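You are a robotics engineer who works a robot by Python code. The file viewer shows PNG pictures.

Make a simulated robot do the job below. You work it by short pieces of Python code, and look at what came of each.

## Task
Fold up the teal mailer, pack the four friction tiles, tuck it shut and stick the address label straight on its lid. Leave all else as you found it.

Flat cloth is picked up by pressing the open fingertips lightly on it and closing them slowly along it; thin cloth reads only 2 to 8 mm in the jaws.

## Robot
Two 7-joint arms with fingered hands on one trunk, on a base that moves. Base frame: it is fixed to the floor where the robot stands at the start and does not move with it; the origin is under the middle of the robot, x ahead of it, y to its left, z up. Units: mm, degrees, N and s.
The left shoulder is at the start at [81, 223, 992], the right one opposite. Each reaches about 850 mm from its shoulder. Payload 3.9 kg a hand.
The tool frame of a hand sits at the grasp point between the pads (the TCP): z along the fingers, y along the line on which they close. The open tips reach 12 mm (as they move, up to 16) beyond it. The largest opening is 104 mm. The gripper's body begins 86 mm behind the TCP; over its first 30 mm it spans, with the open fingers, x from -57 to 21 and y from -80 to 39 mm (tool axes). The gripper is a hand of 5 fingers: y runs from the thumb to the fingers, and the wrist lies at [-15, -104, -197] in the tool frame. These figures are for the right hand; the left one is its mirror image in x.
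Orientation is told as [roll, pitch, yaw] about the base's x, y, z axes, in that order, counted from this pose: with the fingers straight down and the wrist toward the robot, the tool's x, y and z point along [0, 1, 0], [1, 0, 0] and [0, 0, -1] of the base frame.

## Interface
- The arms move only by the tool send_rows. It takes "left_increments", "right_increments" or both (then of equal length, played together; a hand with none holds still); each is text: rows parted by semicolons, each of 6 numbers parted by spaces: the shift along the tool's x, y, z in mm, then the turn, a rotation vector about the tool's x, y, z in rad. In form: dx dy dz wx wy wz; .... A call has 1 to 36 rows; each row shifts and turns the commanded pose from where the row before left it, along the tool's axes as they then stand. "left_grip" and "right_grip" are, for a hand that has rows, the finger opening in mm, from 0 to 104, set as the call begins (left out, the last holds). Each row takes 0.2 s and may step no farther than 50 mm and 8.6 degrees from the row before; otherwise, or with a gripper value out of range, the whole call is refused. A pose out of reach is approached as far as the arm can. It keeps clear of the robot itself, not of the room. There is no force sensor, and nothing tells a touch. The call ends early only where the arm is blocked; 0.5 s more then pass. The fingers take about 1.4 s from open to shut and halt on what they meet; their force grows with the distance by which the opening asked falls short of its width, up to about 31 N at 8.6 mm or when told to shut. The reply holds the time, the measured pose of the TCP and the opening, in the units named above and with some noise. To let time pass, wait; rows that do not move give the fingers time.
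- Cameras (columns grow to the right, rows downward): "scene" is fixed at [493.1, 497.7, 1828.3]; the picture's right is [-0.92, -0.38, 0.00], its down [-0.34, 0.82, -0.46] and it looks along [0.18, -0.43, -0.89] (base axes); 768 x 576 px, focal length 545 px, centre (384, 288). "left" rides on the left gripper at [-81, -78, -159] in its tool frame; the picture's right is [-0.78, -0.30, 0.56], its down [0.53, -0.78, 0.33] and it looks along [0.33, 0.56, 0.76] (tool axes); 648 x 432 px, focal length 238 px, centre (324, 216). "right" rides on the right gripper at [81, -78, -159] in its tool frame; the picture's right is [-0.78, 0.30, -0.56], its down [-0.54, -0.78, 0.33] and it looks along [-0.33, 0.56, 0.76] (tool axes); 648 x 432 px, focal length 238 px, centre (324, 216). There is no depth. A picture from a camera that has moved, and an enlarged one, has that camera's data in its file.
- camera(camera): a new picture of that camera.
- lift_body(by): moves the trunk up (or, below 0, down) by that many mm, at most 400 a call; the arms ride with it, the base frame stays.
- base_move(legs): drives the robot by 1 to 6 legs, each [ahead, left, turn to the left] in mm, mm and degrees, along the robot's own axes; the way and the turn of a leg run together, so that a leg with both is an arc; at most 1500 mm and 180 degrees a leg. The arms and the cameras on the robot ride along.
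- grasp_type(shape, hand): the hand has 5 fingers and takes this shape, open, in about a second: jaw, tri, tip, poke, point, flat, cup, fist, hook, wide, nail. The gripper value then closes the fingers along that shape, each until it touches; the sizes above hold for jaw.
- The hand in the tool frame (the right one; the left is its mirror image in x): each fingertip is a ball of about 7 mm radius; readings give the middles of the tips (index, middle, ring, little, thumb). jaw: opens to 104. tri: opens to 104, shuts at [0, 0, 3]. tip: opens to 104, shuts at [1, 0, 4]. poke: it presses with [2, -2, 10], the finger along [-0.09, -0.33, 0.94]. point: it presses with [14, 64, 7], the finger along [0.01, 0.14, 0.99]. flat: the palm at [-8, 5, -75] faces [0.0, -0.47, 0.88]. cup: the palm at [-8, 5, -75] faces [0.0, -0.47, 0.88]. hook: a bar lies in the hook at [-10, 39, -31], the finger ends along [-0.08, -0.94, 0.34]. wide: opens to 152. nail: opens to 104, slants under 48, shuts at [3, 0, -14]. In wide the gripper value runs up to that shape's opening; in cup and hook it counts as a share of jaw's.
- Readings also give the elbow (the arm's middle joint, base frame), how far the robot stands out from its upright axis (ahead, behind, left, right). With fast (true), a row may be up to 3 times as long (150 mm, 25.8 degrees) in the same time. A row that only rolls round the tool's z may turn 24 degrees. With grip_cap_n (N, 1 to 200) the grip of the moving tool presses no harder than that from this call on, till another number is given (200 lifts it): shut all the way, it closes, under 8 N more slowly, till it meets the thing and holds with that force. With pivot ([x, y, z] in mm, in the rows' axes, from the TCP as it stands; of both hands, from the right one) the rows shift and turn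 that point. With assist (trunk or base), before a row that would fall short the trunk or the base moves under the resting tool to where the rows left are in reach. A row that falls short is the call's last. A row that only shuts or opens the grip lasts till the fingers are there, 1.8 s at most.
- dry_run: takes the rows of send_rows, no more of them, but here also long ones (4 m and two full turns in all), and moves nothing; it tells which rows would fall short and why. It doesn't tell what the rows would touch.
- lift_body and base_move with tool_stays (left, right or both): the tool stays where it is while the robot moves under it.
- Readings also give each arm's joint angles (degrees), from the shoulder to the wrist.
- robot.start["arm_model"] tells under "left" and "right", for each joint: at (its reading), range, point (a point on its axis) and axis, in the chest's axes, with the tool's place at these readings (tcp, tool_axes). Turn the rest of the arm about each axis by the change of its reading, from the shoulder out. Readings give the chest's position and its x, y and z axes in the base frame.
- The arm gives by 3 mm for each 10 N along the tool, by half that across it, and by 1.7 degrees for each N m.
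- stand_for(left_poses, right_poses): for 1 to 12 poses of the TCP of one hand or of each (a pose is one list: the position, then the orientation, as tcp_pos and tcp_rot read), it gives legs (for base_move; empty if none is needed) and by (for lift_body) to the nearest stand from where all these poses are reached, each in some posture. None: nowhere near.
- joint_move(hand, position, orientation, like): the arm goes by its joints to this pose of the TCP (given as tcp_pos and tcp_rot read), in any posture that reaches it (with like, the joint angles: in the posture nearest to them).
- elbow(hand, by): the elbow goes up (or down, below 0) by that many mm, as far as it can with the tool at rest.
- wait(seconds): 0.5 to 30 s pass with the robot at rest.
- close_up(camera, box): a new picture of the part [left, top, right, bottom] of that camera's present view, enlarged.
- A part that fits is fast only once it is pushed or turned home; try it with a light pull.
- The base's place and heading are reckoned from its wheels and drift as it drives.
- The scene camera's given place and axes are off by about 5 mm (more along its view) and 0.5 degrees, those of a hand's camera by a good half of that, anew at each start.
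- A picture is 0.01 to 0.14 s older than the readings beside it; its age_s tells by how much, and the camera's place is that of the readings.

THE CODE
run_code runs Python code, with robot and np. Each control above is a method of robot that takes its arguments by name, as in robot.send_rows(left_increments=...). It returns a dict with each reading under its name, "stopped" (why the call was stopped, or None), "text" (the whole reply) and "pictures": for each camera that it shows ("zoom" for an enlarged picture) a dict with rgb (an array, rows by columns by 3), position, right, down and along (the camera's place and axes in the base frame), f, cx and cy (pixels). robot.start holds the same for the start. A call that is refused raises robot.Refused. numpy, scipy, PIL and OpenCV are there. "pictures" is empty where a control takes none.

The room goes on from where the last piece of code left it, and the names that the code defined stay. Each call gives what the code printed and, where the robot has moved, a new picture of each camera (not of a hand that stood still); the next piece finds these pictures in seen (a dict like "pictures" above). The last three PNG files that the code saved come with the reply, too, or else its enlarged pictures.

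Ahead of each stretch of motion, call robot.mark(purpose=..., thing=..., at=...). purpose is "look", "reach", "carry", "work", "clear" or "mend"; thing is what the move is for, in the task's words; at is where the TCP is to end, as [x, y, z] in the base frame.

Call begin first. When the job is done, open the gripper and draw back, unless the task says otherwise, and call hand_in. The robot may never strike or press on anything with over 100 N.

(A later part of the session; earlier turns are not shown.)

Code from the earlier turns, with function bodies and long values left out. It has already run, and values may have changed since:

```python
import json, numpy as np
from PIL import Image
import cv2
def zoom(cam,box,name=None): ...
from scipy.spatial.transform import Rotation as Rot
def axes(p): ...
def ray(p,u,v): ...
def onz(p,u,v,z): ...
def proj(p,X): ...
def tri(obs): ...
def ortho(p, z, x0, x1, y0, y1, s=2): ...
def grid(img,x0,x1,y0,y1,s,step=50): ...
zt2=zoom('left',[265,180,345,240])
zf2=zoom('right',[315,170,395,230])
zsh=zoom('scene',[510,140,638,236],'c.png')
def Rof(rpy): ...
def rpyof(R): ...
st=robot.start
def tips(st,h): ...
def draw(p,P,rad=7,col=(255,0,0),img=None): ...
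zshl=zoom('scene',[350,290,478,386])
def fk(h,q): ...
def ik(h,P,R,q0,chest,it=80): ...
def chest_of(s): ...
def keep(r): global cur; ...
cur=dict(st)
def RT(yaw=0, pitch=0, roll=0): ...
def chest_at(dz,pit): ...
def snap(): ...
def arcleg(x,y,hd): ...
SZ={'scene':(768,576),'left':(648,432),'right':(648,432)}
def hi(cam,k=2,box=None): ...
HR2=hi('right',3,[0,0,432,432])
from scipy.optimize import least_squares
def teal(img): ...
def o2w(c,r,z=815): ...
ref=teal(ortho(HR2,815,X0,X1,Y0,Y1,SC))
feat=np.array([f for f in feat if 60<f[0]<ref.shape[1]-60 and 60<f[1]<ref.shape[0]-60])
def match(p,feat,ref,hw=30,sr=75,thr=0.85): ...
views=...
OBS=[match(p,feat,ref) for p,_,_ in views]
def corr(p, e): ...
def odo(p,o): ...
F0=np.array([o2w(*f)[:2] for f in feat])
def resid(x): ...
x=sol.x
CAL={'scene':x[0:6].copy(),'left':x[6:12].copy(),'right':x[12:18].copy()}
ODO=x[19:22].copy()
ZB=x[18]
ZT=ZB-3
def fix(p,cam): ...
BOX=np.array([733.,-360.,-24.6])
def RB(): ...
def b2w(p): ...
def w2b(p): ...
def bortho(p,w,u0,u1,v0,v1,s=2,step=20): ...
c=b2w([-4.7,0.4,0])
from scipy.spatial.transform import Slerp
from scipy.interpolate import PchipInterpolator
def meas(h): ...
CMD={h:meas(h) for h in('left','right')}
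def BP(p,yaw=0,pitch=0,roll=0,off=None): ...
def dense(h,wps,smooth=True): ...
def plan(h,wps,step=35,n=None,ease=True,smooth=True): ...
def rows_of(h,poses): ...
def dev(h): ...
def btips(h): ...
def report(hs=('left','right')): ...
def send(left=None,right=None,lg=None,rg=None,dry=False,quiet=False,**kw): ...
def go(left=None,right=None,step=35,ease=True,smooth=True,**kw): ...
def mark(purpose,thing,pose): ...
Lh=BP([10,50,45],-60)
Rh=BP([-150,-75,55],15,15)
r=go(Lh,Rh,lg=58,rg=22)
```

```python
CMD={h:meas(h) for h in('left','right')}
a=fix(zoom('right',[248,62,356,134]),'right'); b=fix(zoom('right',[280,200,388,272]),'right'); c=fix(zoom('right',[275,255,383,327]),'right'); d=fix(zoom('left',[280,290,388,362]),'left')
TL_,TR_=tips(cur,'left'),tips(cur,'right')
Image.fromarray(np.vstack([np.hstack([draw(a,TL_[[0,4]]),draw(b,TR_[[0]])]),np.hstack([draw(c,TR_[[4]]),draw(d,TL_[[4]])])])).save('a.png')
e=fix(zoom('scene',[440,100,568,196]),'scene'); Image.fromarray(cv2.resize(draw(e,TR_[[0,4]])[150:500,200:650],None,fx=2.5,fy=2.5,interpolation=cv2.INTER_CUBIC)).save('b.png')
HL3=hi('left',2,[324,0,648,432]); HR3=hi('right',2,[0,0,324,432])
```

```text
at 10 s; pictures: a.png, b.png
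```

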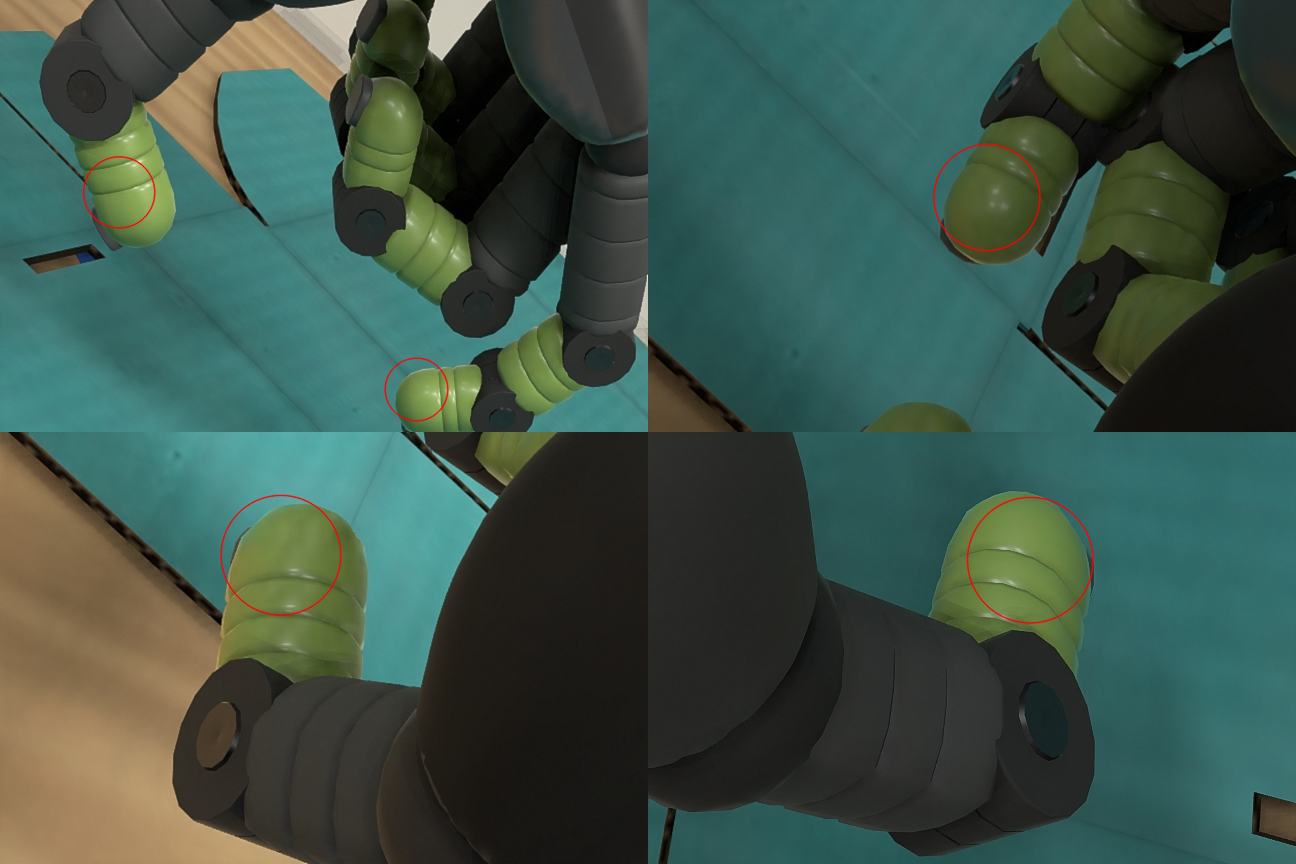

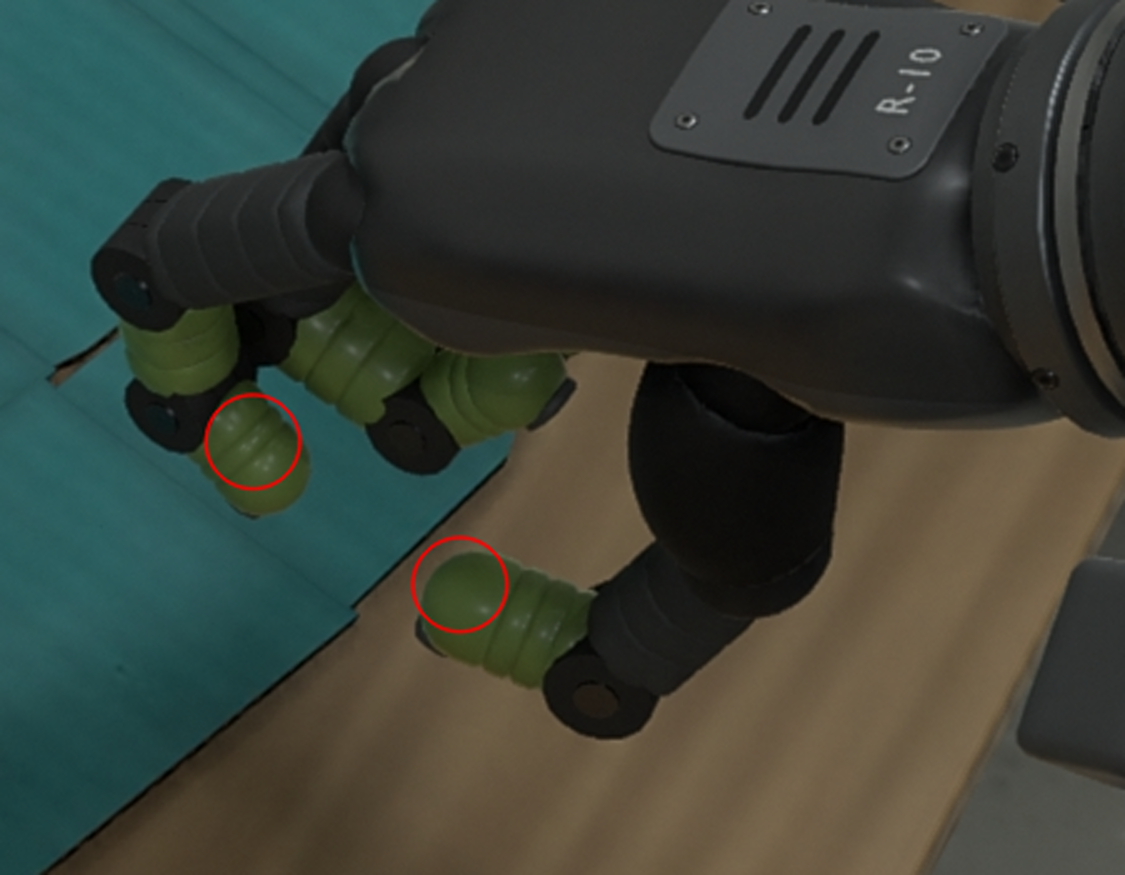

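```python
def sc(u,v): return (e,u/2.5+200,v/2.5+150)
pR,RR=meas('right')
for n,s_,c_ in(('cap',(597,698),(218,735)),('ball',(470,602),(298,568)),('nail',(422,632),(238,538))):
    X,res=tri([sc(*s_),(c,c_[0],c_[1]-432)]); print(n,((X-pR)@RR).round(1),res)
for n,s_,c_ in(('idx cap',(157,415),(1017,78)),('idx ball',(262,470),(1000,210))):
    X,res=tri([sc(*s_),(b,c_[0]-648,c_[1])]); print(n,((X-pR)@RR).round(1),res)
f=fix(zoom('left',[490,0,598,72],'b.png'),'left')
ims=[bortho(fix(p,c_),3,-170,120,-200,200,2) for p,c_ in((HL3,'left'),(HR3,'right'))]
Image.fromarray(np.hstack(ims)).save('a.png')
```

```text
cap [  8.6 -43.8 -21.3] [2.3 2.3]
ball [  2.7 -21.1 -16.1] [2.1 2.1]
nail [  6.9 -18.2  -8.6] [1.5 1.5]
idx cap [  8.   32.9 -18.1] [2.5 2.5]
idx ball [  2.9  15.4 -15.3] [2.7 2.7]
at 10 s; pictures: b.png, a.png
```

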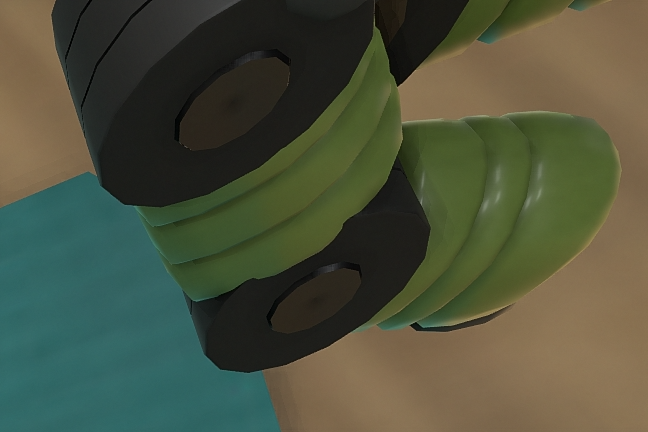

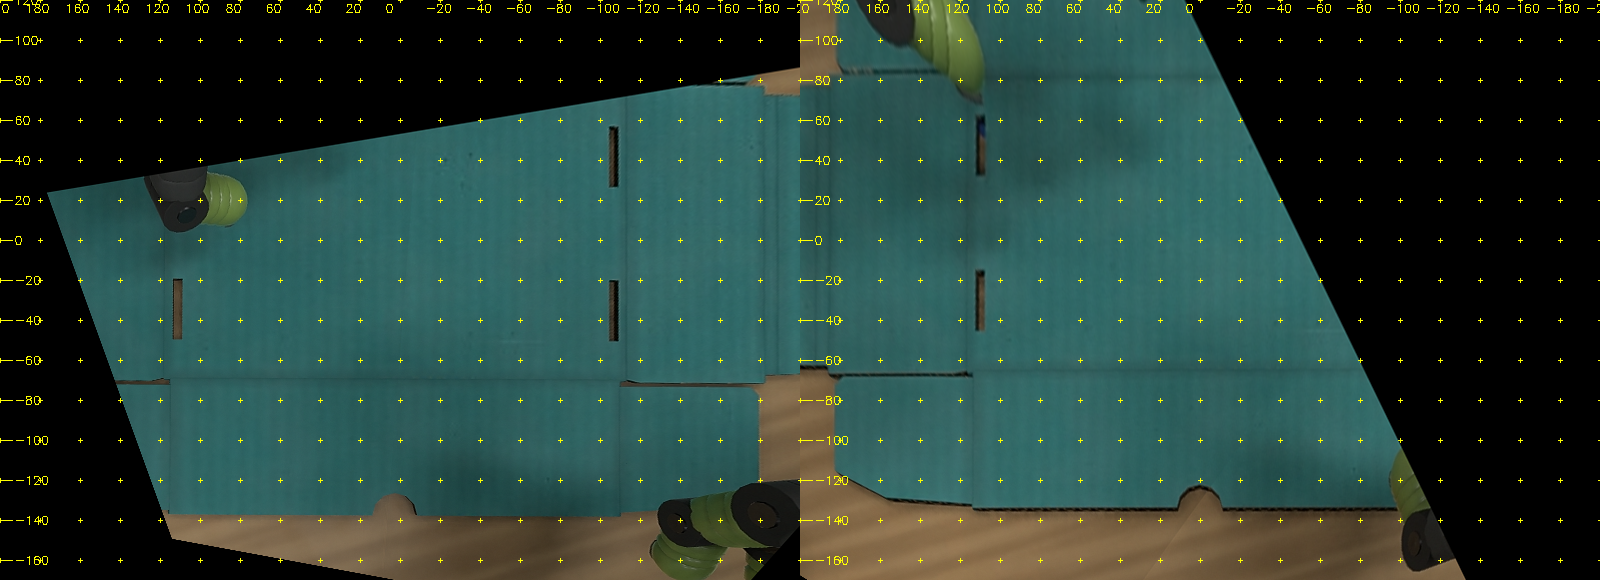

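```python
HL3b=hi('left',3,[216,0,432,432])
views+= [(HL3,'left',1),(HR3,'right',1),(HL3b,'left',1)]
OBS+=[match(p,feat,ref,thr=0.8) for p,_,_ in views[-3:]]; print([len(o) for o in OBS])
sol=least_squares(resid,x,loss='soft_l1')
x=sol.x; np.set_printoptions(suppress=True,linewidth=160); print(x[:22].round(2),np.sqrt(np.mean(sol.fun**2)))
cov=np.linalg.inv(sol.jac.T@sol.jac); print(np.sqrt(np.diag(cov))[:24].round(2))
E={'scene':x[0:6],'left':x[6:12],'right':x[12:18]};F=x[22:].reshape(-1,2)
for (p,c_,ph),o in zip(views,OBS):
    q=corr(p,E[c_]); q=odo(q,x[19:22]) if ph==0 else q
    if o: 
        dd=np.array([onz(q,*uv,x[18])[:2]-F[i] for i,uv in o.items()]); print(c_,ph,dd.mean(0).round(2),dd.std(0).round(2))
```

```text
[22, 11, 5, 9, 10, 8, 16, 28, 11, 7, 10]
[ -1.84  -4.04   1.56   0.15   0.61   0.55  -4.01  -5.56   2.82   0.22   0.05   0.01  -0.86  -1.74  -0.78  -0.22   0.16   0.18 826.1    0.14   0.28  -0.2 ] 1.544896609109271
[2.97 2.75 2.98 0.15 0.15 0.18 1.23 1.01 1.49 0.12 0.11 0.12 1.55 1.35 1.67 0.15 0.09 0.12 1.79 0.99 1.45 0.11 0.93 0.79]
scene 0 [0.   0.05] [0.39 0.33]
scene 0 [-0.05 -0.03] [0.19 0.33]
left 0 [-0.54  0.03] [0.26 0.21]
right 0 [-0.86  0.  ] [0.29 0.15]
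left 0 [0.33 0.17] [0.18 0.22]
right 0 [2.87 1.18] [4.28 4.18]
left 1 [-0.16 -0.14] [0.37 0.32]
right 1 [0.01 0.1 ] [0.22 0.27]
left 1 [0.04 0.  ] [0.13 0.23]
right 1 [-0.57 -0.71] [2.51 1.82]
left 1 [ 0.04 -0.02] [0.23 0.21]
at 10 s; pictures: 078_zoom.png, 079_zoom.png, 080_zoom.png
```

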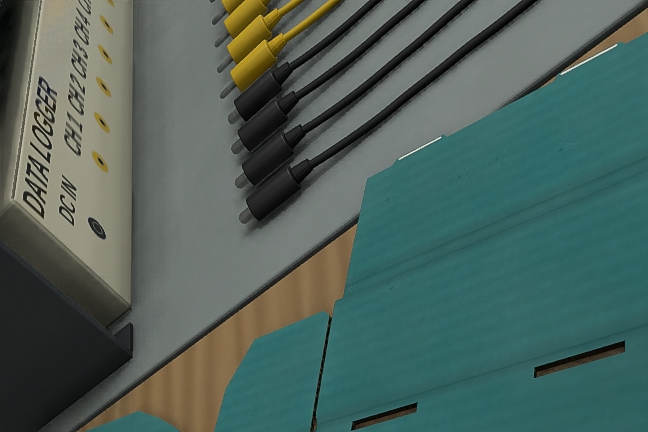

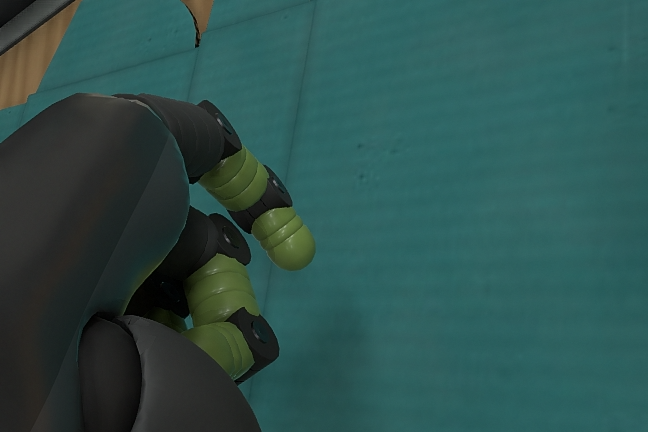

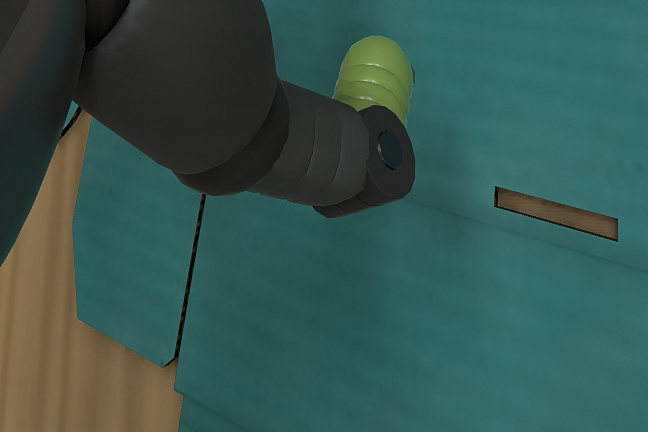

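```python
a=zoom('right',[248,62,356,134]); b=zoom('right',[280,200,388,272]); c=zoom('right',[275,255,383,327]); d=zoom('left',[280,290,388,362]); e=zoom('scene',[440,100,568,196])
T0L,T0R=tips(st,'left'),tips(st,'right')
TO=[(zsh,'scene',0,T0R[4],(566,427)),(zsh,'scene',0,T0R[0],(163,318)),(zshl,'scene',0,T0L[4],(1365-768,366)),
(e,'scene',1,TR_[4],(470/2.5+200,602/2.5+150)),(e,'scene',1,TR_[0],(262/2.5+200,470/2.5+150)),
(c,'right',2,TR_[4],(298,136)),(b,'right',2,TR_[0],(352,210)),(d,'left',2,TL_[4],(367,130)),(HL3b,'left',2,TL_[0],(292,680)),
(a,'right',2,TL_[4],(143,215)),(a,'right',2,TL_[0],(424,397)),
(zf2,'right',2,T0R[1],(277,310)),(zf2,'right',2,T0R[2],(392,360)),(zf2,'right',2,T0R[0],(180,240)),
(zt2,'left',2,T0L[0],(425,196)),(zt2,'left',2,T0L[1],(323,263)),(zt2,'left',2,T0L[2],(208,313))]
def tiperr(x):
    E={'scene':x[0:6],'left':x[6:12],'right':x[12:18]};out=[]
    for p,c_,ph,X,uv in TO:
        q=corr(p,E[c_]); q=odo(q,x[19:22]) if (c_=='scene' and ph==1) else q
        dd=(X-q['position'])@q['along']; out.append((proj(q,X)-uv)*dd/q['f'])
    return np.array(out)
def resid(x):
    E={'scene':x[0:6],'left':x[6:12],'right':x[12:18]}; z=x[18]; od=x[19:22]; F=x[22:].reshape(-1,2); res=[]
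    for (p,c,ph),o in zip(views,OBS):
        q=corr(p,E[c]); 
        if ph==0: q=odo(q,od)
        for i,uv in o.items(): res+=list((onz(q,*uv,z)[:2]-F[i])/0.7)
    res+=list(tiperr(x).ravel()/1.5)
    res+=list(x[0:6]/[5,5,8,.5,.5,.5])+list(x[6:12]/[3,3,4,.3,.3,.3])+list(x[12:18]/[3,3,4,.3,.3,.3])+list(od/[3,3,.3])+list((F-F0).ravel()/100)
    return np.array(res)
for rep in range(2):
    E={'scene':x[0:6],'left':x[6:12],'right':x[12:18]};F=x[22:].reshape(-1,2)
    for k,(p,c_,ph) in enumerate(views):
        q=corr(p,E[c_]); q=odo(q,x[19:22]) if ph==0 else q
        OBS[k]={i:uv for i,uv in OBS[k].items() if np.linalg.norm(onz(q,*uv,x[18])[:2]-F[i])<2.5}
    sol=least_squares(resid,x,loss='soft_l1'); x=sol.x
print([len(o) for o in OBS]); print(x[:22].round(2),np.sqrt(np.mean(sol.fun**2)))
print(np.sqrt(np.diag(np.linalg.inv(sol.jac.T@sol.jac)))[:24].round(2)); print(tiperr(x).round(1).tolist())
CAL={'scene':x[0:6].copy(),'left':x[6:12].copy(),'right':x[12:18].copy()}; ODO=x[19:22].copy(); ZB=x[18]; ZT=ZB-3
Image.fromarray(bortho(fix(HR2,'right'),3,-160,360,-270,270,3)).save('a.png')
```

```text
[22, 11, 5, 9, 10, 6, 16, 28, 11, 6, 10]
[  0.33  -3.5    3.78   0.05   0.52   0.3   -1.93  -3.69   4.45   0.13  -0.14  -0.12  -3.42  -0.63   1.81  -0.02   0.13   0.06 823.77  -0.14  -0.68  -0.22] 0.5280249505211752
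[2.53 2.33 2.5  0.12 0.13 0.13 0.56 0.66 0.78 0.11 0.09 0.09 0.64 0.78 0.99 0.12 0.07 0.09 0.65 0.84 1.33 0.11 0.67 0.6 ]
[[-1.1, -0.6], [0.3, 0.3], [0.2, -0.0], [1.1, 0.6], [1.0, -1.0], [0.2, 0.9], [0.3, 0.7], [2.2, 1.1], [0.4, 0.5], [-3.6, -1.3], [-0.6, 1.3], [-1.0, -1.4], [-1.1, -0.5], [0.1, -0.7], [-0.9, 1.1], [-0.1, 0.8], [-0.7, 0.5]]
at 10 s; pictures: a.png
```

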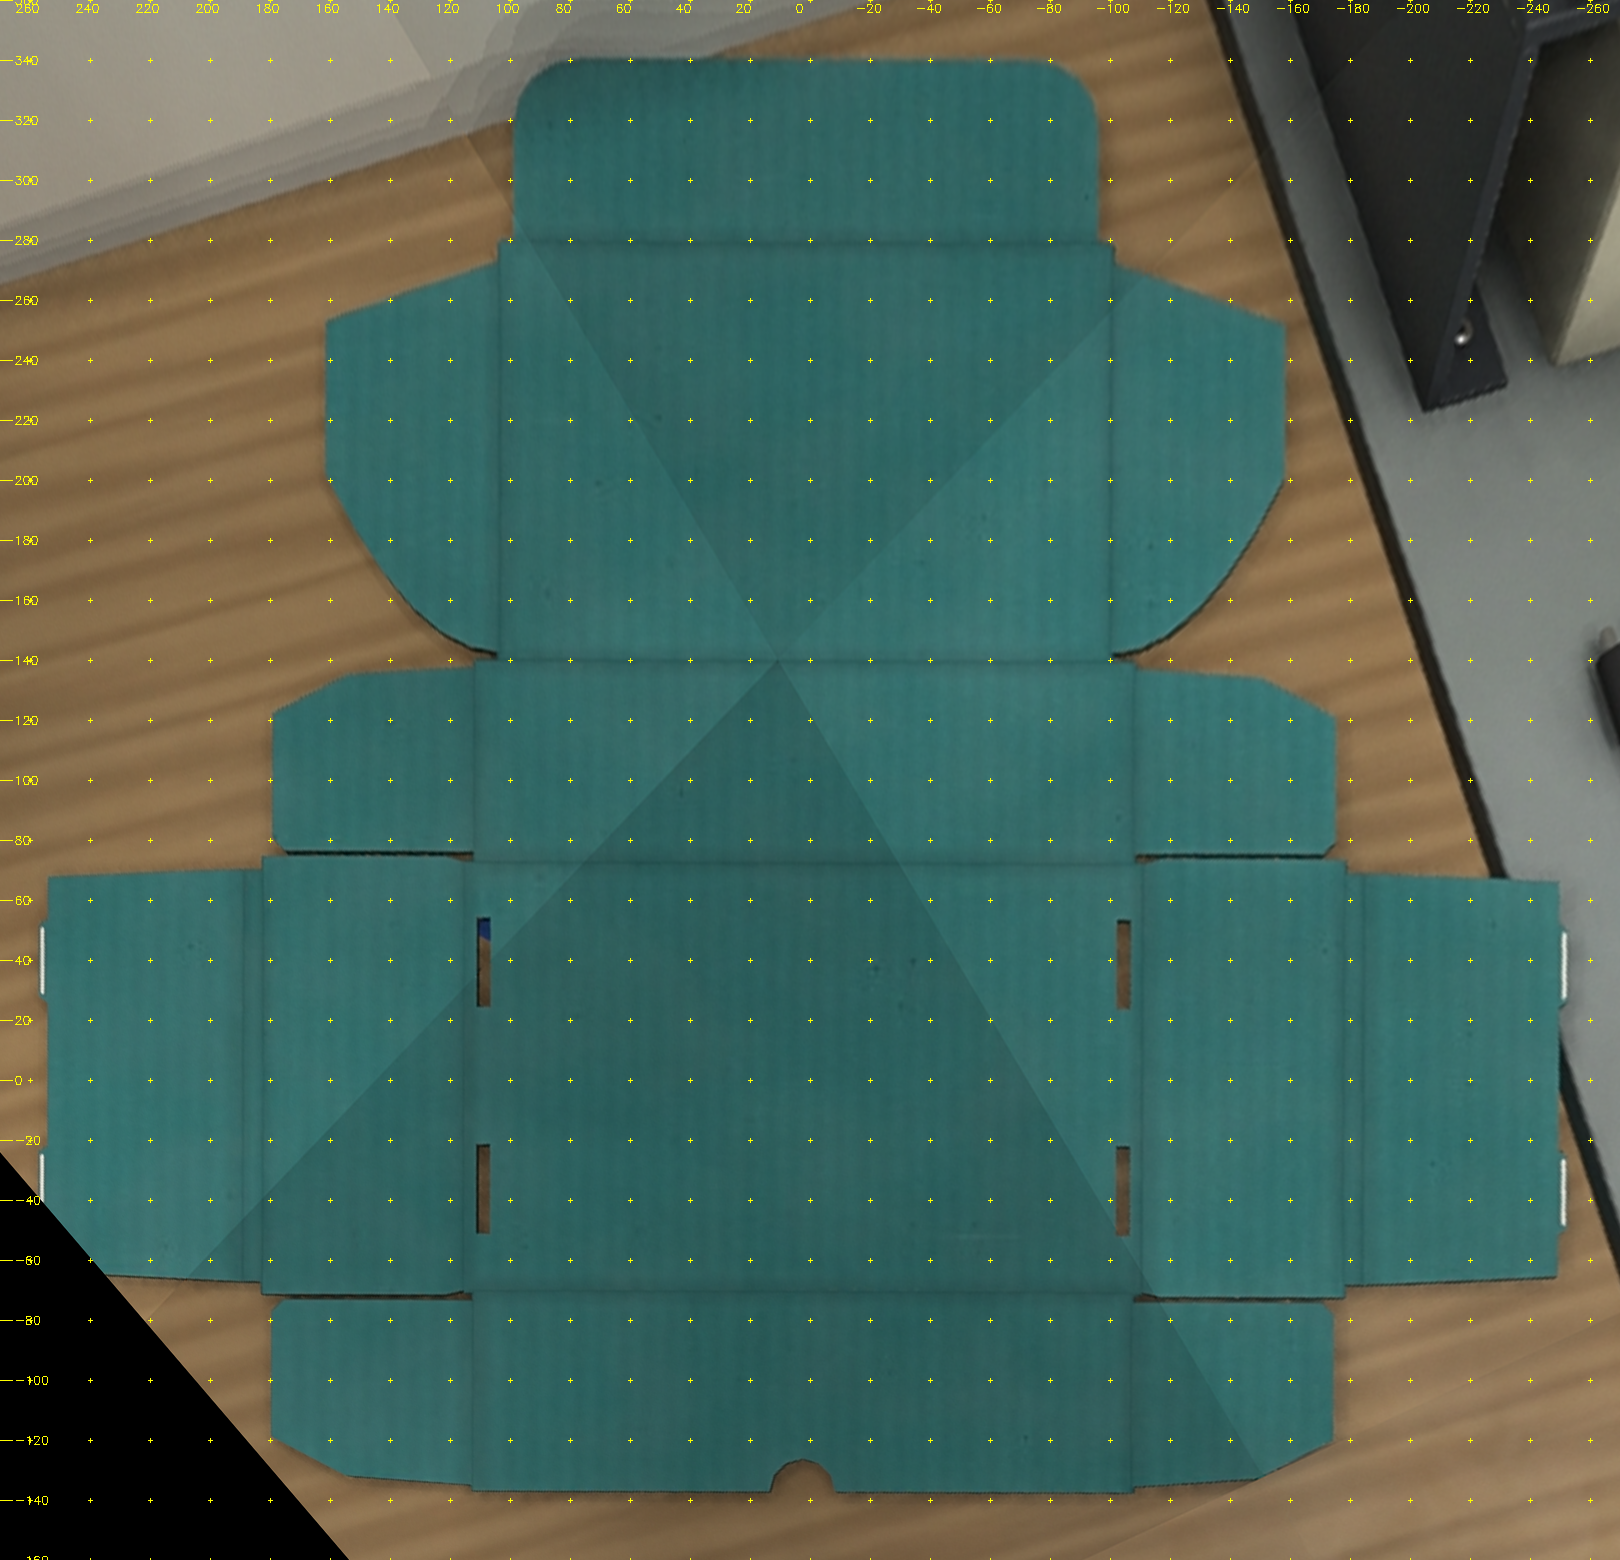

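```python
c_=b2w([1.0,2.1,0]); BOX[:2]=c_[:2]; BOX[2]-=0.15; print(BOX,ZT)
Lhold=BP([20,30,9.5],-60)
TH=np.array([2.5,-26,-13.])
Rpre=BP([-155,-80,15],8,6,off=TH)
mark('reach','teal mailer front wall',Rpre)
r=go([BP([20,30,24],-60),Lhold],Rpre,step=10,lg=104,rg=36); print(cur['right_fingertips'],cur['left_fingertips'])
a=fix(zoom('right',[260,220,422,328]),'right'); Image.fromarray(draw(a,tips(cur,'right')[[0,4]])).save('a.png')
```

```text
[ 730.6726133  -356.18200692  -24.6       ] 820.7680675863941
left tcp [21.8 28.8  9.2] dev [ 1.8 -1.2 -0.3] [-0.2  0.2  0.1] open 96.1 idx [ 49.7 -19.2   6.3] thb [-8.6 80.6  7.5] q [64, 22, -55, 81, 66, -69, -15] elb [650, 38, 963]
right tcp [-128.8  -78.7    5.1] dev [-1.1  0.   0.3] [ 0.1 -0.3  0.2] open 35.3 idx [-106.   -73.7   21.5] thb [-156.   -80.6   16.6] q [76, 39, -94, 131, 25, -86, 88] elb [333, -632, 1026]
[[1.7, 24.9, -13.7], [-8.9, -4.1, -46.6], [-25.3, -7.1, -54.5], [-35.4, -8.3, -62.1], [2.0, -25.8, -14.4]] [[0.1, 55.5, 3.0], [8.6, -4.2, -46.5], [24.7, -7.1, -55.6], [35.5, -7.9, -61.9], [-0.3, -60.1, 1.6]]
at 12 s; pictures: scene, right, left, a.png
```

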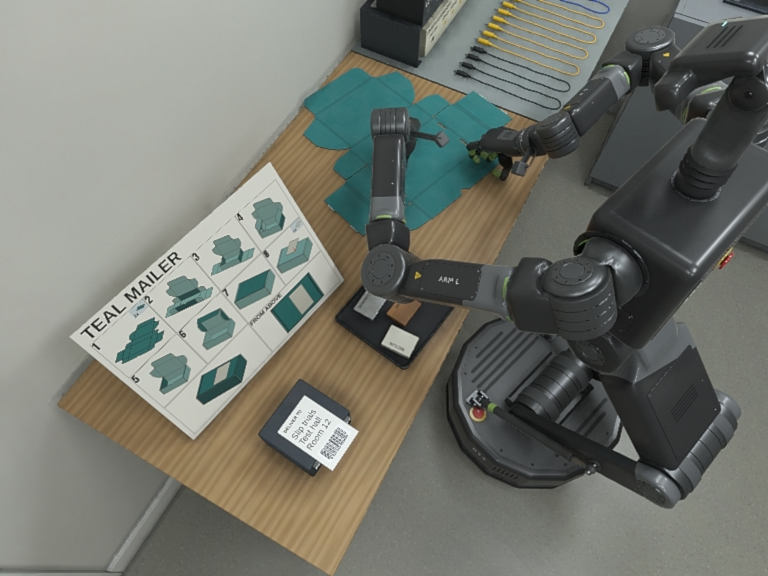

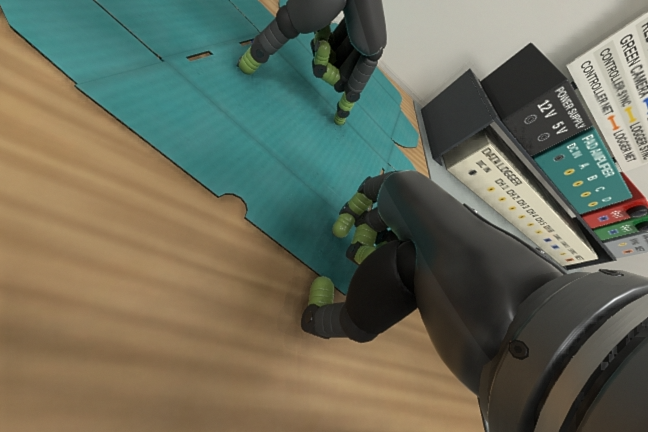

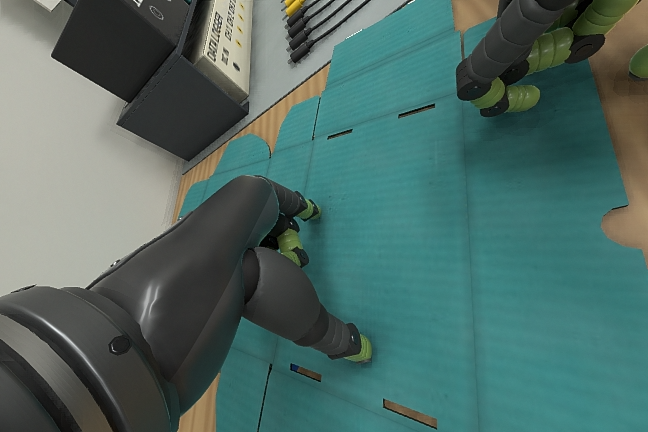

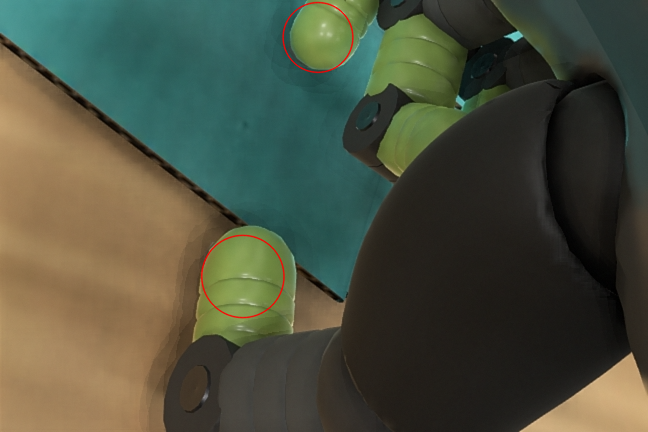

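```python
TLn=tips(cur,'left')
a=fix(zoom('right',[195,25,303,97]),'right'); b=fix(zoom('right',[290,70,398,142]),'right'); c=fix(zoom('left',[300,310,408,382]),'left'); d=fix(zoom('left',[260,175,368,247]),'left')
Image.fromarray(np.vstack([np.hstack([draw(a,TLn[[4]]),draw(b,TLn[[0]])]),np.hstack([draw(c,TLn[[4]]),draw(d,TLn[[0]])])])).save('a.png')
HL4=hi('left',2,[324,0,648,432]); HR4=hi('right',2,[0,0,648,216])
ims=[bortho(fix(p,c_),3,-170,120,-200,200,2) for p,c_ in((HL4,'left'),(HR4,'right'))]
Image.fromarray(np.hstack(ims)).save('b.png')
```

```text
at 12 s; pictures: a.png, b.png
```

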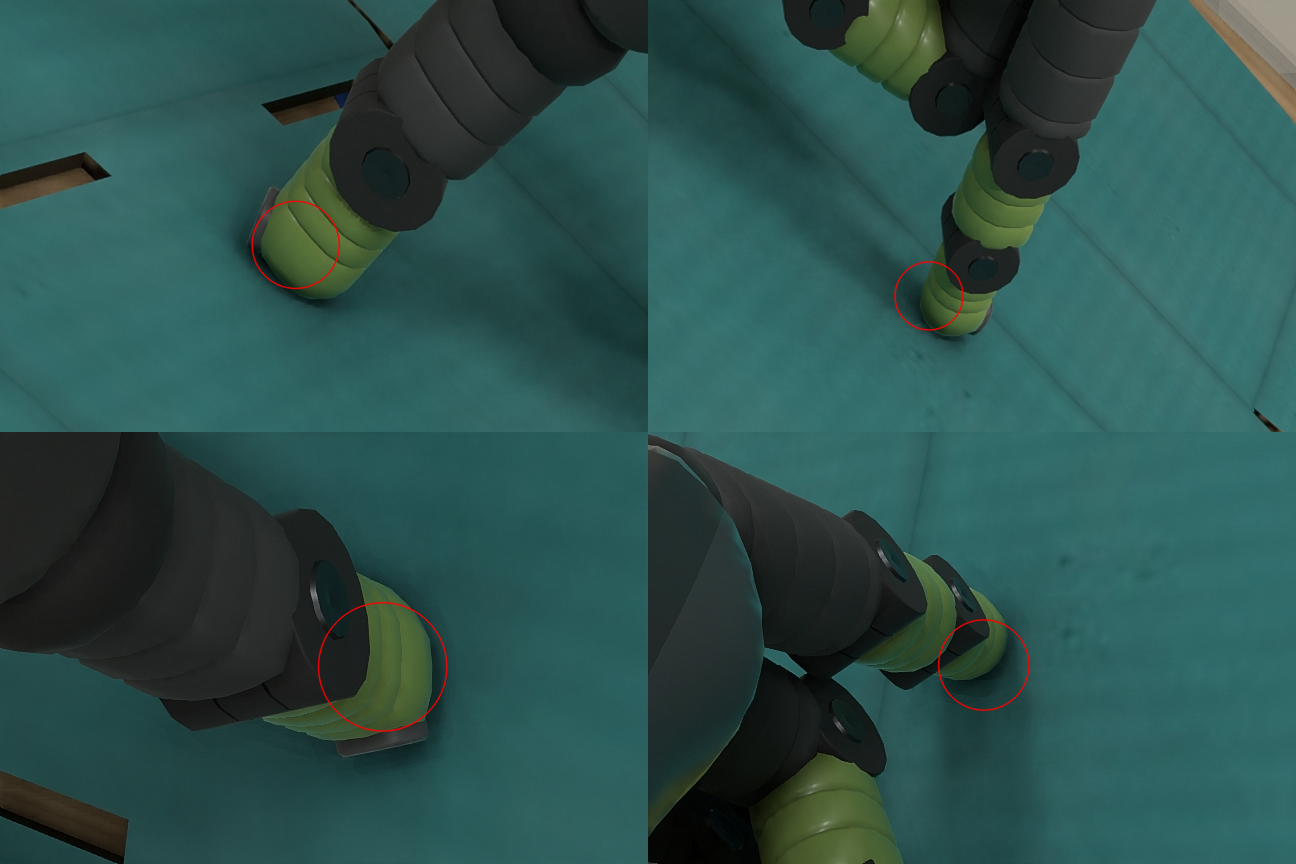

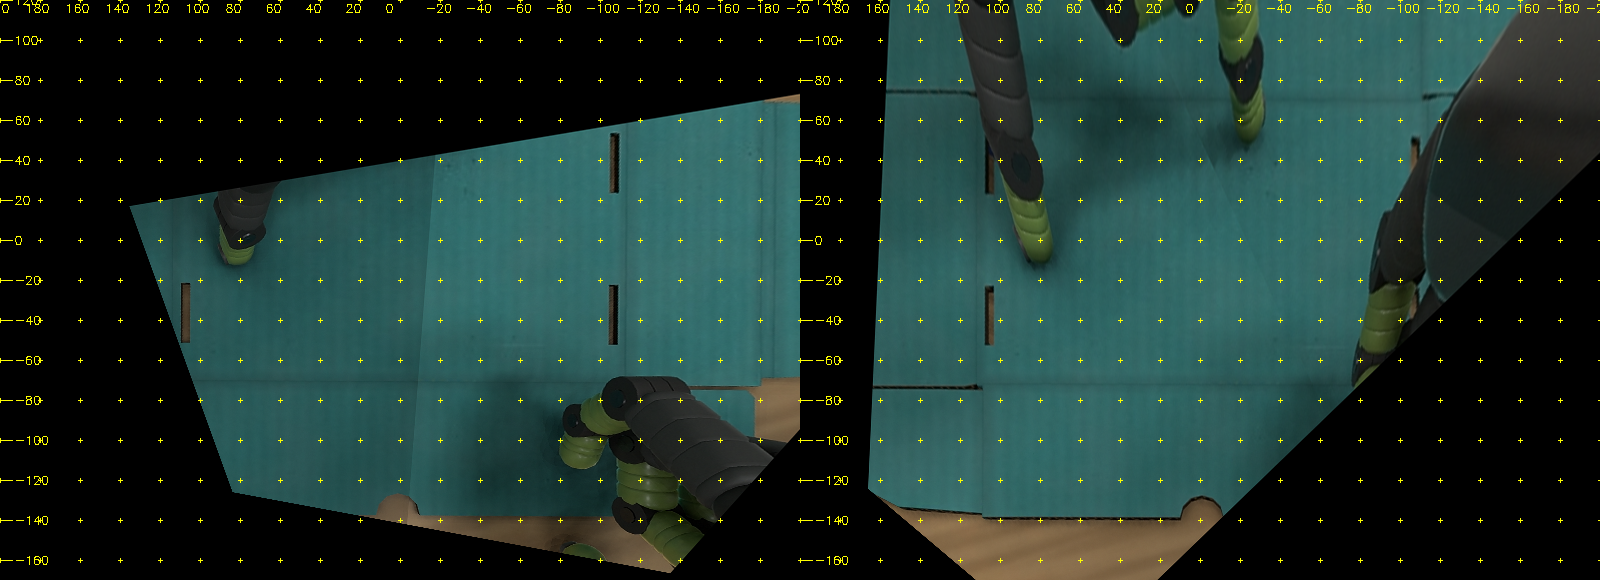

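```python
TH=np.array([2.0,-25.8,-14.4])
Lhold=BP([20,30,7],-60)
p1=BP([-152,-80,7],8,6,off=TH); p2=BP([-139,-80,7],8,6,off=TH)
mark('reach','teal mailer front wall',p2)
r=send(left=plan('left',[Lhold],n=3),right=plan('right',[p1,p2],n=7)); print(cur['right_fingertips'],cur['left_fingertips'])
def look(cam,X,half=54,name=None,marks=None):
    p=fix(seen[cam] if False else robot.camera(camera=cam)['pictures'][cam],cam); uv=proj(p,X); W,H=SZ[cam]; hh=half*H/W
    u=float(np.clip(uv[0],half,W-half)); v=float(np.clip(uv[1],hh,H-hh))
    z=fix(zoom(cam,[int(u-half),int(v-hh),int(u-half)+2*half,int(v-hh)+int(round(2*hh))]),cam)
    if name: Image.fromarray(z['rgb']).save(name)
    return z
def sheet(zs,name='a.png',cols=2):
    ims=[z['rgb'] if isinstance(z,dict) else z for z in zs]; ims=[cv2.resize(i,(int(i.shape[1]*432/i.shape[0]),432)) if i.shape[0]!=432 else i for i in ims]
    rows=[np.hstack(ims[i:i+cols]) for i in range(0,len(ims),cols)]; W=max(r.shape[1] for r in rows)
    Image.fromarray(np.vstack([np.pad(r,((0,0),(0,W-r.shape[1]),(0,0))) for r in rows])).save(name)
X=tips(cur,'right')[4]
sheet([look('right',X),look('left',X),look('scene',X,64)],cols=3)
```

```text
left tcp [21.6 28.7  8.7] dev [ 1.6 -1.3  1.7] [-0.3  0.1  0.1] open 91.2 idx [ 49.  -18.8   6.2] thb [-7.4 79.4  7.8] q [63, 22, -55, 81, 66, -69, -15] elb [650, 38, 963]
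right tcp [-114.1  -79.1   -5.3] dev [-2.3 -0.9 -0.6] [0.2 0.  0.2] open 36.1 idx [-91.2 -74.1  11. ] thb [-142.8  -80.8    6.4] q [75, 38, -93, 128, 25, -83, 86] elb [330, -625, 1023]
[[1.7, 24.9, -13.7], [-8.9, -4.1, -46.6], [-25.3, -7.1, -54.5], [-35.4, -8.3, -62.1], [2.5, -27.3, -14.6]] [[-0.1, 54.8, 2.7], [8.6, -4.2, -46.5], [24.7, -7.1, -55.6], [35.5, -7.9, -61.9], [0.3, -58.4, 0.7]]
at 15 s; pictures: scene, right, a.png
```

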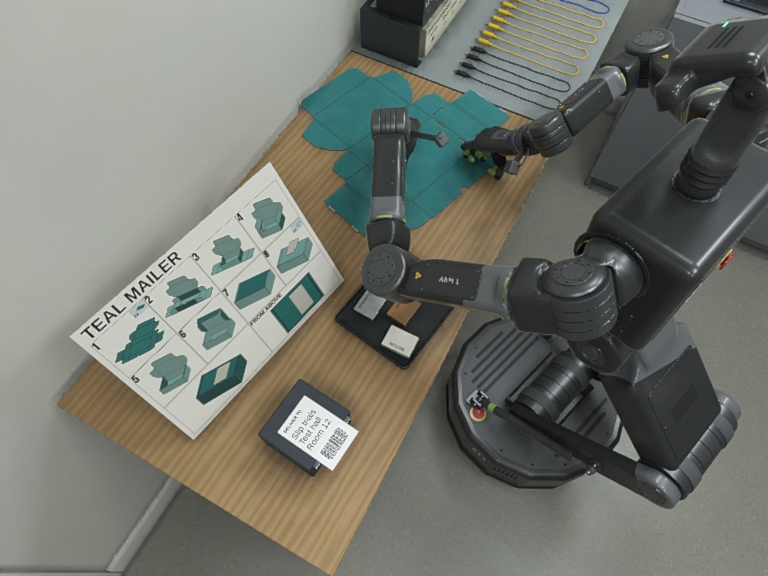

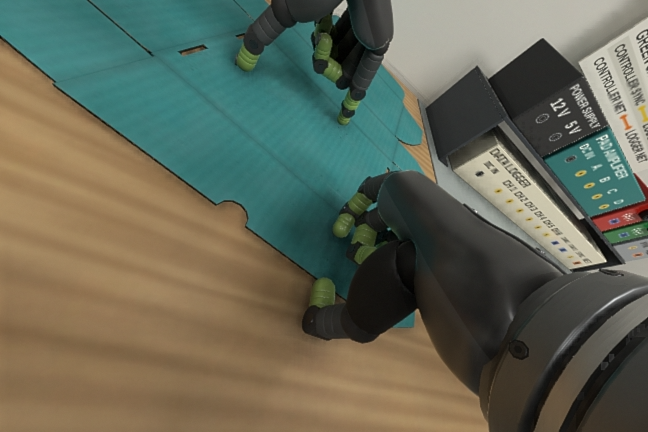

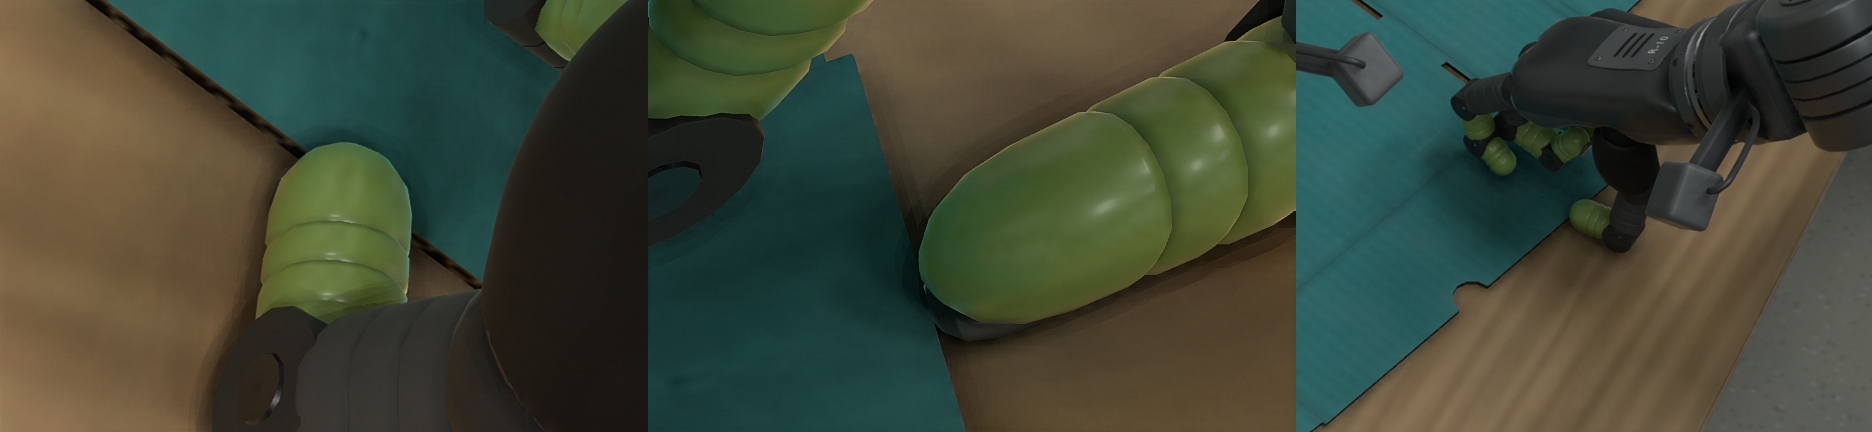

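```python
TK=2.8
def mir(P): return [(u,-v) for u,v in P]
earF=[(-73.8,110),(-73.8,173),(-77.5,177),(-120.5,177),(-133.5,151.5),(-136.5,110)]
earB=[(-u,v) for u,v in earF]
outer=[(-71.3,113),(-73,119),(-73,180.3),(73,180.3),(73,119),(71.3,113)]
spine=[(-68.6,180.3),(-68.6,186.8),(68.6,186.8),(68.6,180.3)]
inner=[(-68.5,186.8),(-66,251.6),(-52,251.6),(-50,254.5),(-26,254.5),(-24,251.6),(24,251.6),(26,254.5),(50,254.5),(52,251.6),(66,251.6),(68.5,186.8)]
dust=[(141,102),(143,113),(151,126),(170,143),(198,159.7),(251.5,159.7),(271,102)]
notch=[(-138.3,11),(-131,8),(-127.5,0),(-131,-8),(-138.3,-11)]
PAN={'base':(None,None,None,[(-71.3,113),(71.3,113),(71.3,-113),(-71.3,-113)]),
'F':('base',(-71.3,0),(0,1),[(-71.3,110),(-138.3,110)]+notch+[(-138.3,-110),(-71.3,-110)]),
'B':('base',(71.3,0),(0,-1),[(71.3,110),(139,110),(139,-110),(71.3,-110)]),
'lid':('B',(139,0),(0,-1),[(139,102),(278.3,102),(278.3,-102),(139,-102)]),
'tuck':('lid',(278.3,0),(0,-1),[(278.3,97),(318,97),(329,94),(336,87),(339.3,76),(339.3,-76),(336,-87),(329,-94),(318,-97),(278.3,-97)])}
for s_,m in(('L',lambda P:P),('R',mir)):
    sg=1 if s_=='L' else -1
    PAN['eF'+s_]=('F',(0,110*sg),(sg,0),m(earF)); PAN['eB'+s_]=('B',(0,110*sg),(sg,0),m(earB))
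    PAN['o'+s_]=('base',(0,113*sg),(sg,0),m(outer)); PAN['s'+s_]=('o'+s_,(0,180.3*sg),(sg,0),m(spine)); PAN['i'+s_]=('s'+s_,(0,186.8*sg),(sg,0),m(inner))
    PAN['d'+s_]=('lid',(0,102*sg),(sg,0),m(dust))
SLOTS=[[(a*23,b*104.4),(a*52.5,b*104.4),(a*52.5,b*109),(a*23,b*109)] for a in(1,-1) for b in(1,-1)]
ANG={k:0. for k in PAN}
def ptf(k,A):
    par,pt,ax,_=PAN[k]
    if par is None: return np.eye(3),np.zeros(3)
    Rp,tp=ptf(par,A); R=Rot.from_rotvec(np.radians(A[k])*np.array([*ax,0.])).as_matrix(); c=np.array([*pt,TK/2])
    return Rp@R,Rp@(c-R@c)+tp
def pp(k,P,A=None,side=0):
    """flat point(s) of panel k -> box coordinates; side +1 inner face, -1 outer face"""
    R,t=ptf(k,A or ANG); P=np.atleast_2d(np.asarray(P,float)); Q=np.c_[P,np.full(len(P),TK/2*(1+side))]@R.T+t
    return Q if len(Q)>1 else Q[0]
def overlay(p,A=None,keys=None,col=(255,60,60)):
    img=p['rgb'].copy(); A=A or ANG
    polys=[(k,PAN[k][3]) for k in (keys or PAN)]+[('base',s_) for s_ in SLOTS]
    for k,P in polys:
        R,t=ptf(k,A); side=1 if (w2b(p['position'])-pp(k,P[0],A))@R[:,2]>0 else -1
        W=b2w(pp(k,P,A,side))
        if ((W-p['position'])@p['along']).min()<15: continue
        cv2.polylines(img,[np.round((proj(p,W)-.5)*16).astype(np.int32)],True,col,1,cv2.LINE_AA,4)
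    return img
def fitpts(obs,free,pose=True,apply=True,verbose=True):
    """obs: (picture, pixel, panel, flat point, side)"""
    global BOX
    B0=BOX.copy(); A=dict(ANG)
    def f(x):
        if pose: BOX[:]=B0+x[len(free):]
        for k,v in zip(free,x): A[k]=v
        r=[]
        for p,uv,k,P,side in obs:
            X=b2w(pp(k,P,A,side)); r+=list((proj(p,X)-uv)*((X-p['position'])@p['along'])/p['f'])
        return np.r_[r,(x[:len(free)]-[ANG[k] for k in free])/300,x[len(free):]/100]
    s=least_squares(f,np.r_[[ANG[k] for k in free],np.zeros(3 if pose else 0)]); f(s.x)
    if verbose: print({k:round(A[k],1) for k in free},'box',BOX.round(1),'shift',(BOX-B0).round(1),'res',s.fun[:2*len(obs)].round(1).tolist())
    if apply: ANG.update(A)
    else: BOX[:]=B0
from scipy.ndimage import map_coordinates
def fitflat(pics,keys,rng=6,apply=True,freez=False):
    """fit the box's place to the teal outline of panels that lie flat"""
    global ZT
    B0=BOX.copy(); Z0=ZT; segs=[]
    for k,P in [(k,PAN[k][3]) for k in keys]+[('base',s_) for s_ in SLOTS]:
        P=np.array(P,float); area=np.sum(P[:,0]*np.roll(P[:,1],-1)-P[:,1]*np.roll(P[:,0],-1)); sg=np.sign(area)*(-1 if any(P.tolist()==np.array(s_,float).tolist() for s_ in SLOTS) else 1)
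        for a,b in zip(P,np.roll(P,-1,0)):
            L=np.linalg.norm(b-a); d=(b-a)/L; n=np.array([d[1],-d[0]])*sg
            for t in np.arange(2,L-1.9,4): segs.append((a+d*t,n))
    Pm=np.array([s_[0] for s_ in segs]); Nm=np.array([s_[1] for s_ in segs])
    for it,rg in enumerate((rng,rng/2,2)):
        obs=[]
        for p in pics:
            T=teal(p['rgb']); a=p['rgb'].astype(float); wood=np.clip((a[...,0]-a[...,2])/25,0,1); ts=np.arange(-rg-3,rg+3.01,.25)
            Q=Pm[:,None]+Nm[:,None]*ts[None,:,None]; uv=proj(p,b2w(np.concatenate([Q,np.full(Q.shape[:2]+(1,),TK)],-1)))
            pr=map_coordinates(T,[uv[...,1]-.5,uv[...,0]-.5],order=1,cval=np.nan); wd=map_coordinates(wood,[uv[...,1]-.5,uv[...,0]-.5],order=1,cval=0)
            for i in range(len(Pm)):
                y=pr[i]
                if np.isnan(y).any(): continue
                cr=[j for j in range(10,len(y)-11) if y[j]>=.5>y[j+1] and y[j-8:j-3].mean()>.7 and y[j+4:j+11].mean()<.3 and wd[i,j:j+16].max()>.5]
                if len(cr)==1: obs.append((p,uv[i,cr[0]]*.5+uv[i,cr[0]+1]*.5,i))
        O=np.array([ray(p,*uv)[0] for p,uv,i in obs]);D=np.array([ray(p,*uv)[1] for p,uv,i in obs]);I=[i for _,_,i in obs]
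        def f(x):
            global ZT
            BOX[:]=B0+x[:3]; ZT=Z0+(x[3] if freez else 0)
            X=O+D*((ZT+TK-O[:,2])/D[:,2])[:,None]
            return np.r_[np.sum((w2b(X)[:,:2]-Pm[I])*Nm[I],1),x/50]
        s=least_squares(f,np.r_[BOX-B0,ZT-Z0],loss='cauchy',f_scale=0.7); f(s.x)
    print('n',len(obs),'box',BOX.round(2),'shift',s.x.round(2),'med',np.median(abs(s.fun)).round(2))
    if not apply: BOX[:]=B0; ZT=Z0
ZT=820.8-1.5
HR5=fix(hi('right',2,[0,0,648,216]),'right'); HL5=fix(hi('left',2,[324,0,648,432]),'left'); HS5=fix(zoom('scene',[290,55,530,235]),'scene')
for pics in([HS5],[HL5],[HR5]): fitflat(pics,list(PAN),8,apply=False)
fitflat([HS5,HL5,HR5],list(PAN),8,freez=True,apply=False)
fitflat([HS5,HL5,HR5],list(PAN),8)
Image.fromarray(overlay(HS5)).save('a.png');Image.fromarray(overlay(HR5)).save('b.png');Image.fromarray(overlay(HL5)).save('c.png')
```

```text
n 363 box [ 733.53 -359.68  -23.51] shift [ 2.86 -3.49  1.09  0.  ] med 0.37
n 94 box [ 731.83 -358.    -23.51] shift [ 1.16 -1.81  1.09  0.  ] med 0.22
n 79 box [ 733.63 -358.27  -24.17] shift [ 2.95 -2.09  0.43  0.  ] med 0.49
n 592 box [ 732.76 -357.34  -23.58] shift [ 2.09 -1.16  1.02  2.65] med 0.38
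n 523 box [ 733.64 -359.41  -23.56] shift [ 2.96 -3.23  1.04  0.  ] med 0.45
at 18 s; pictures: a.png, b.png, c.png
```

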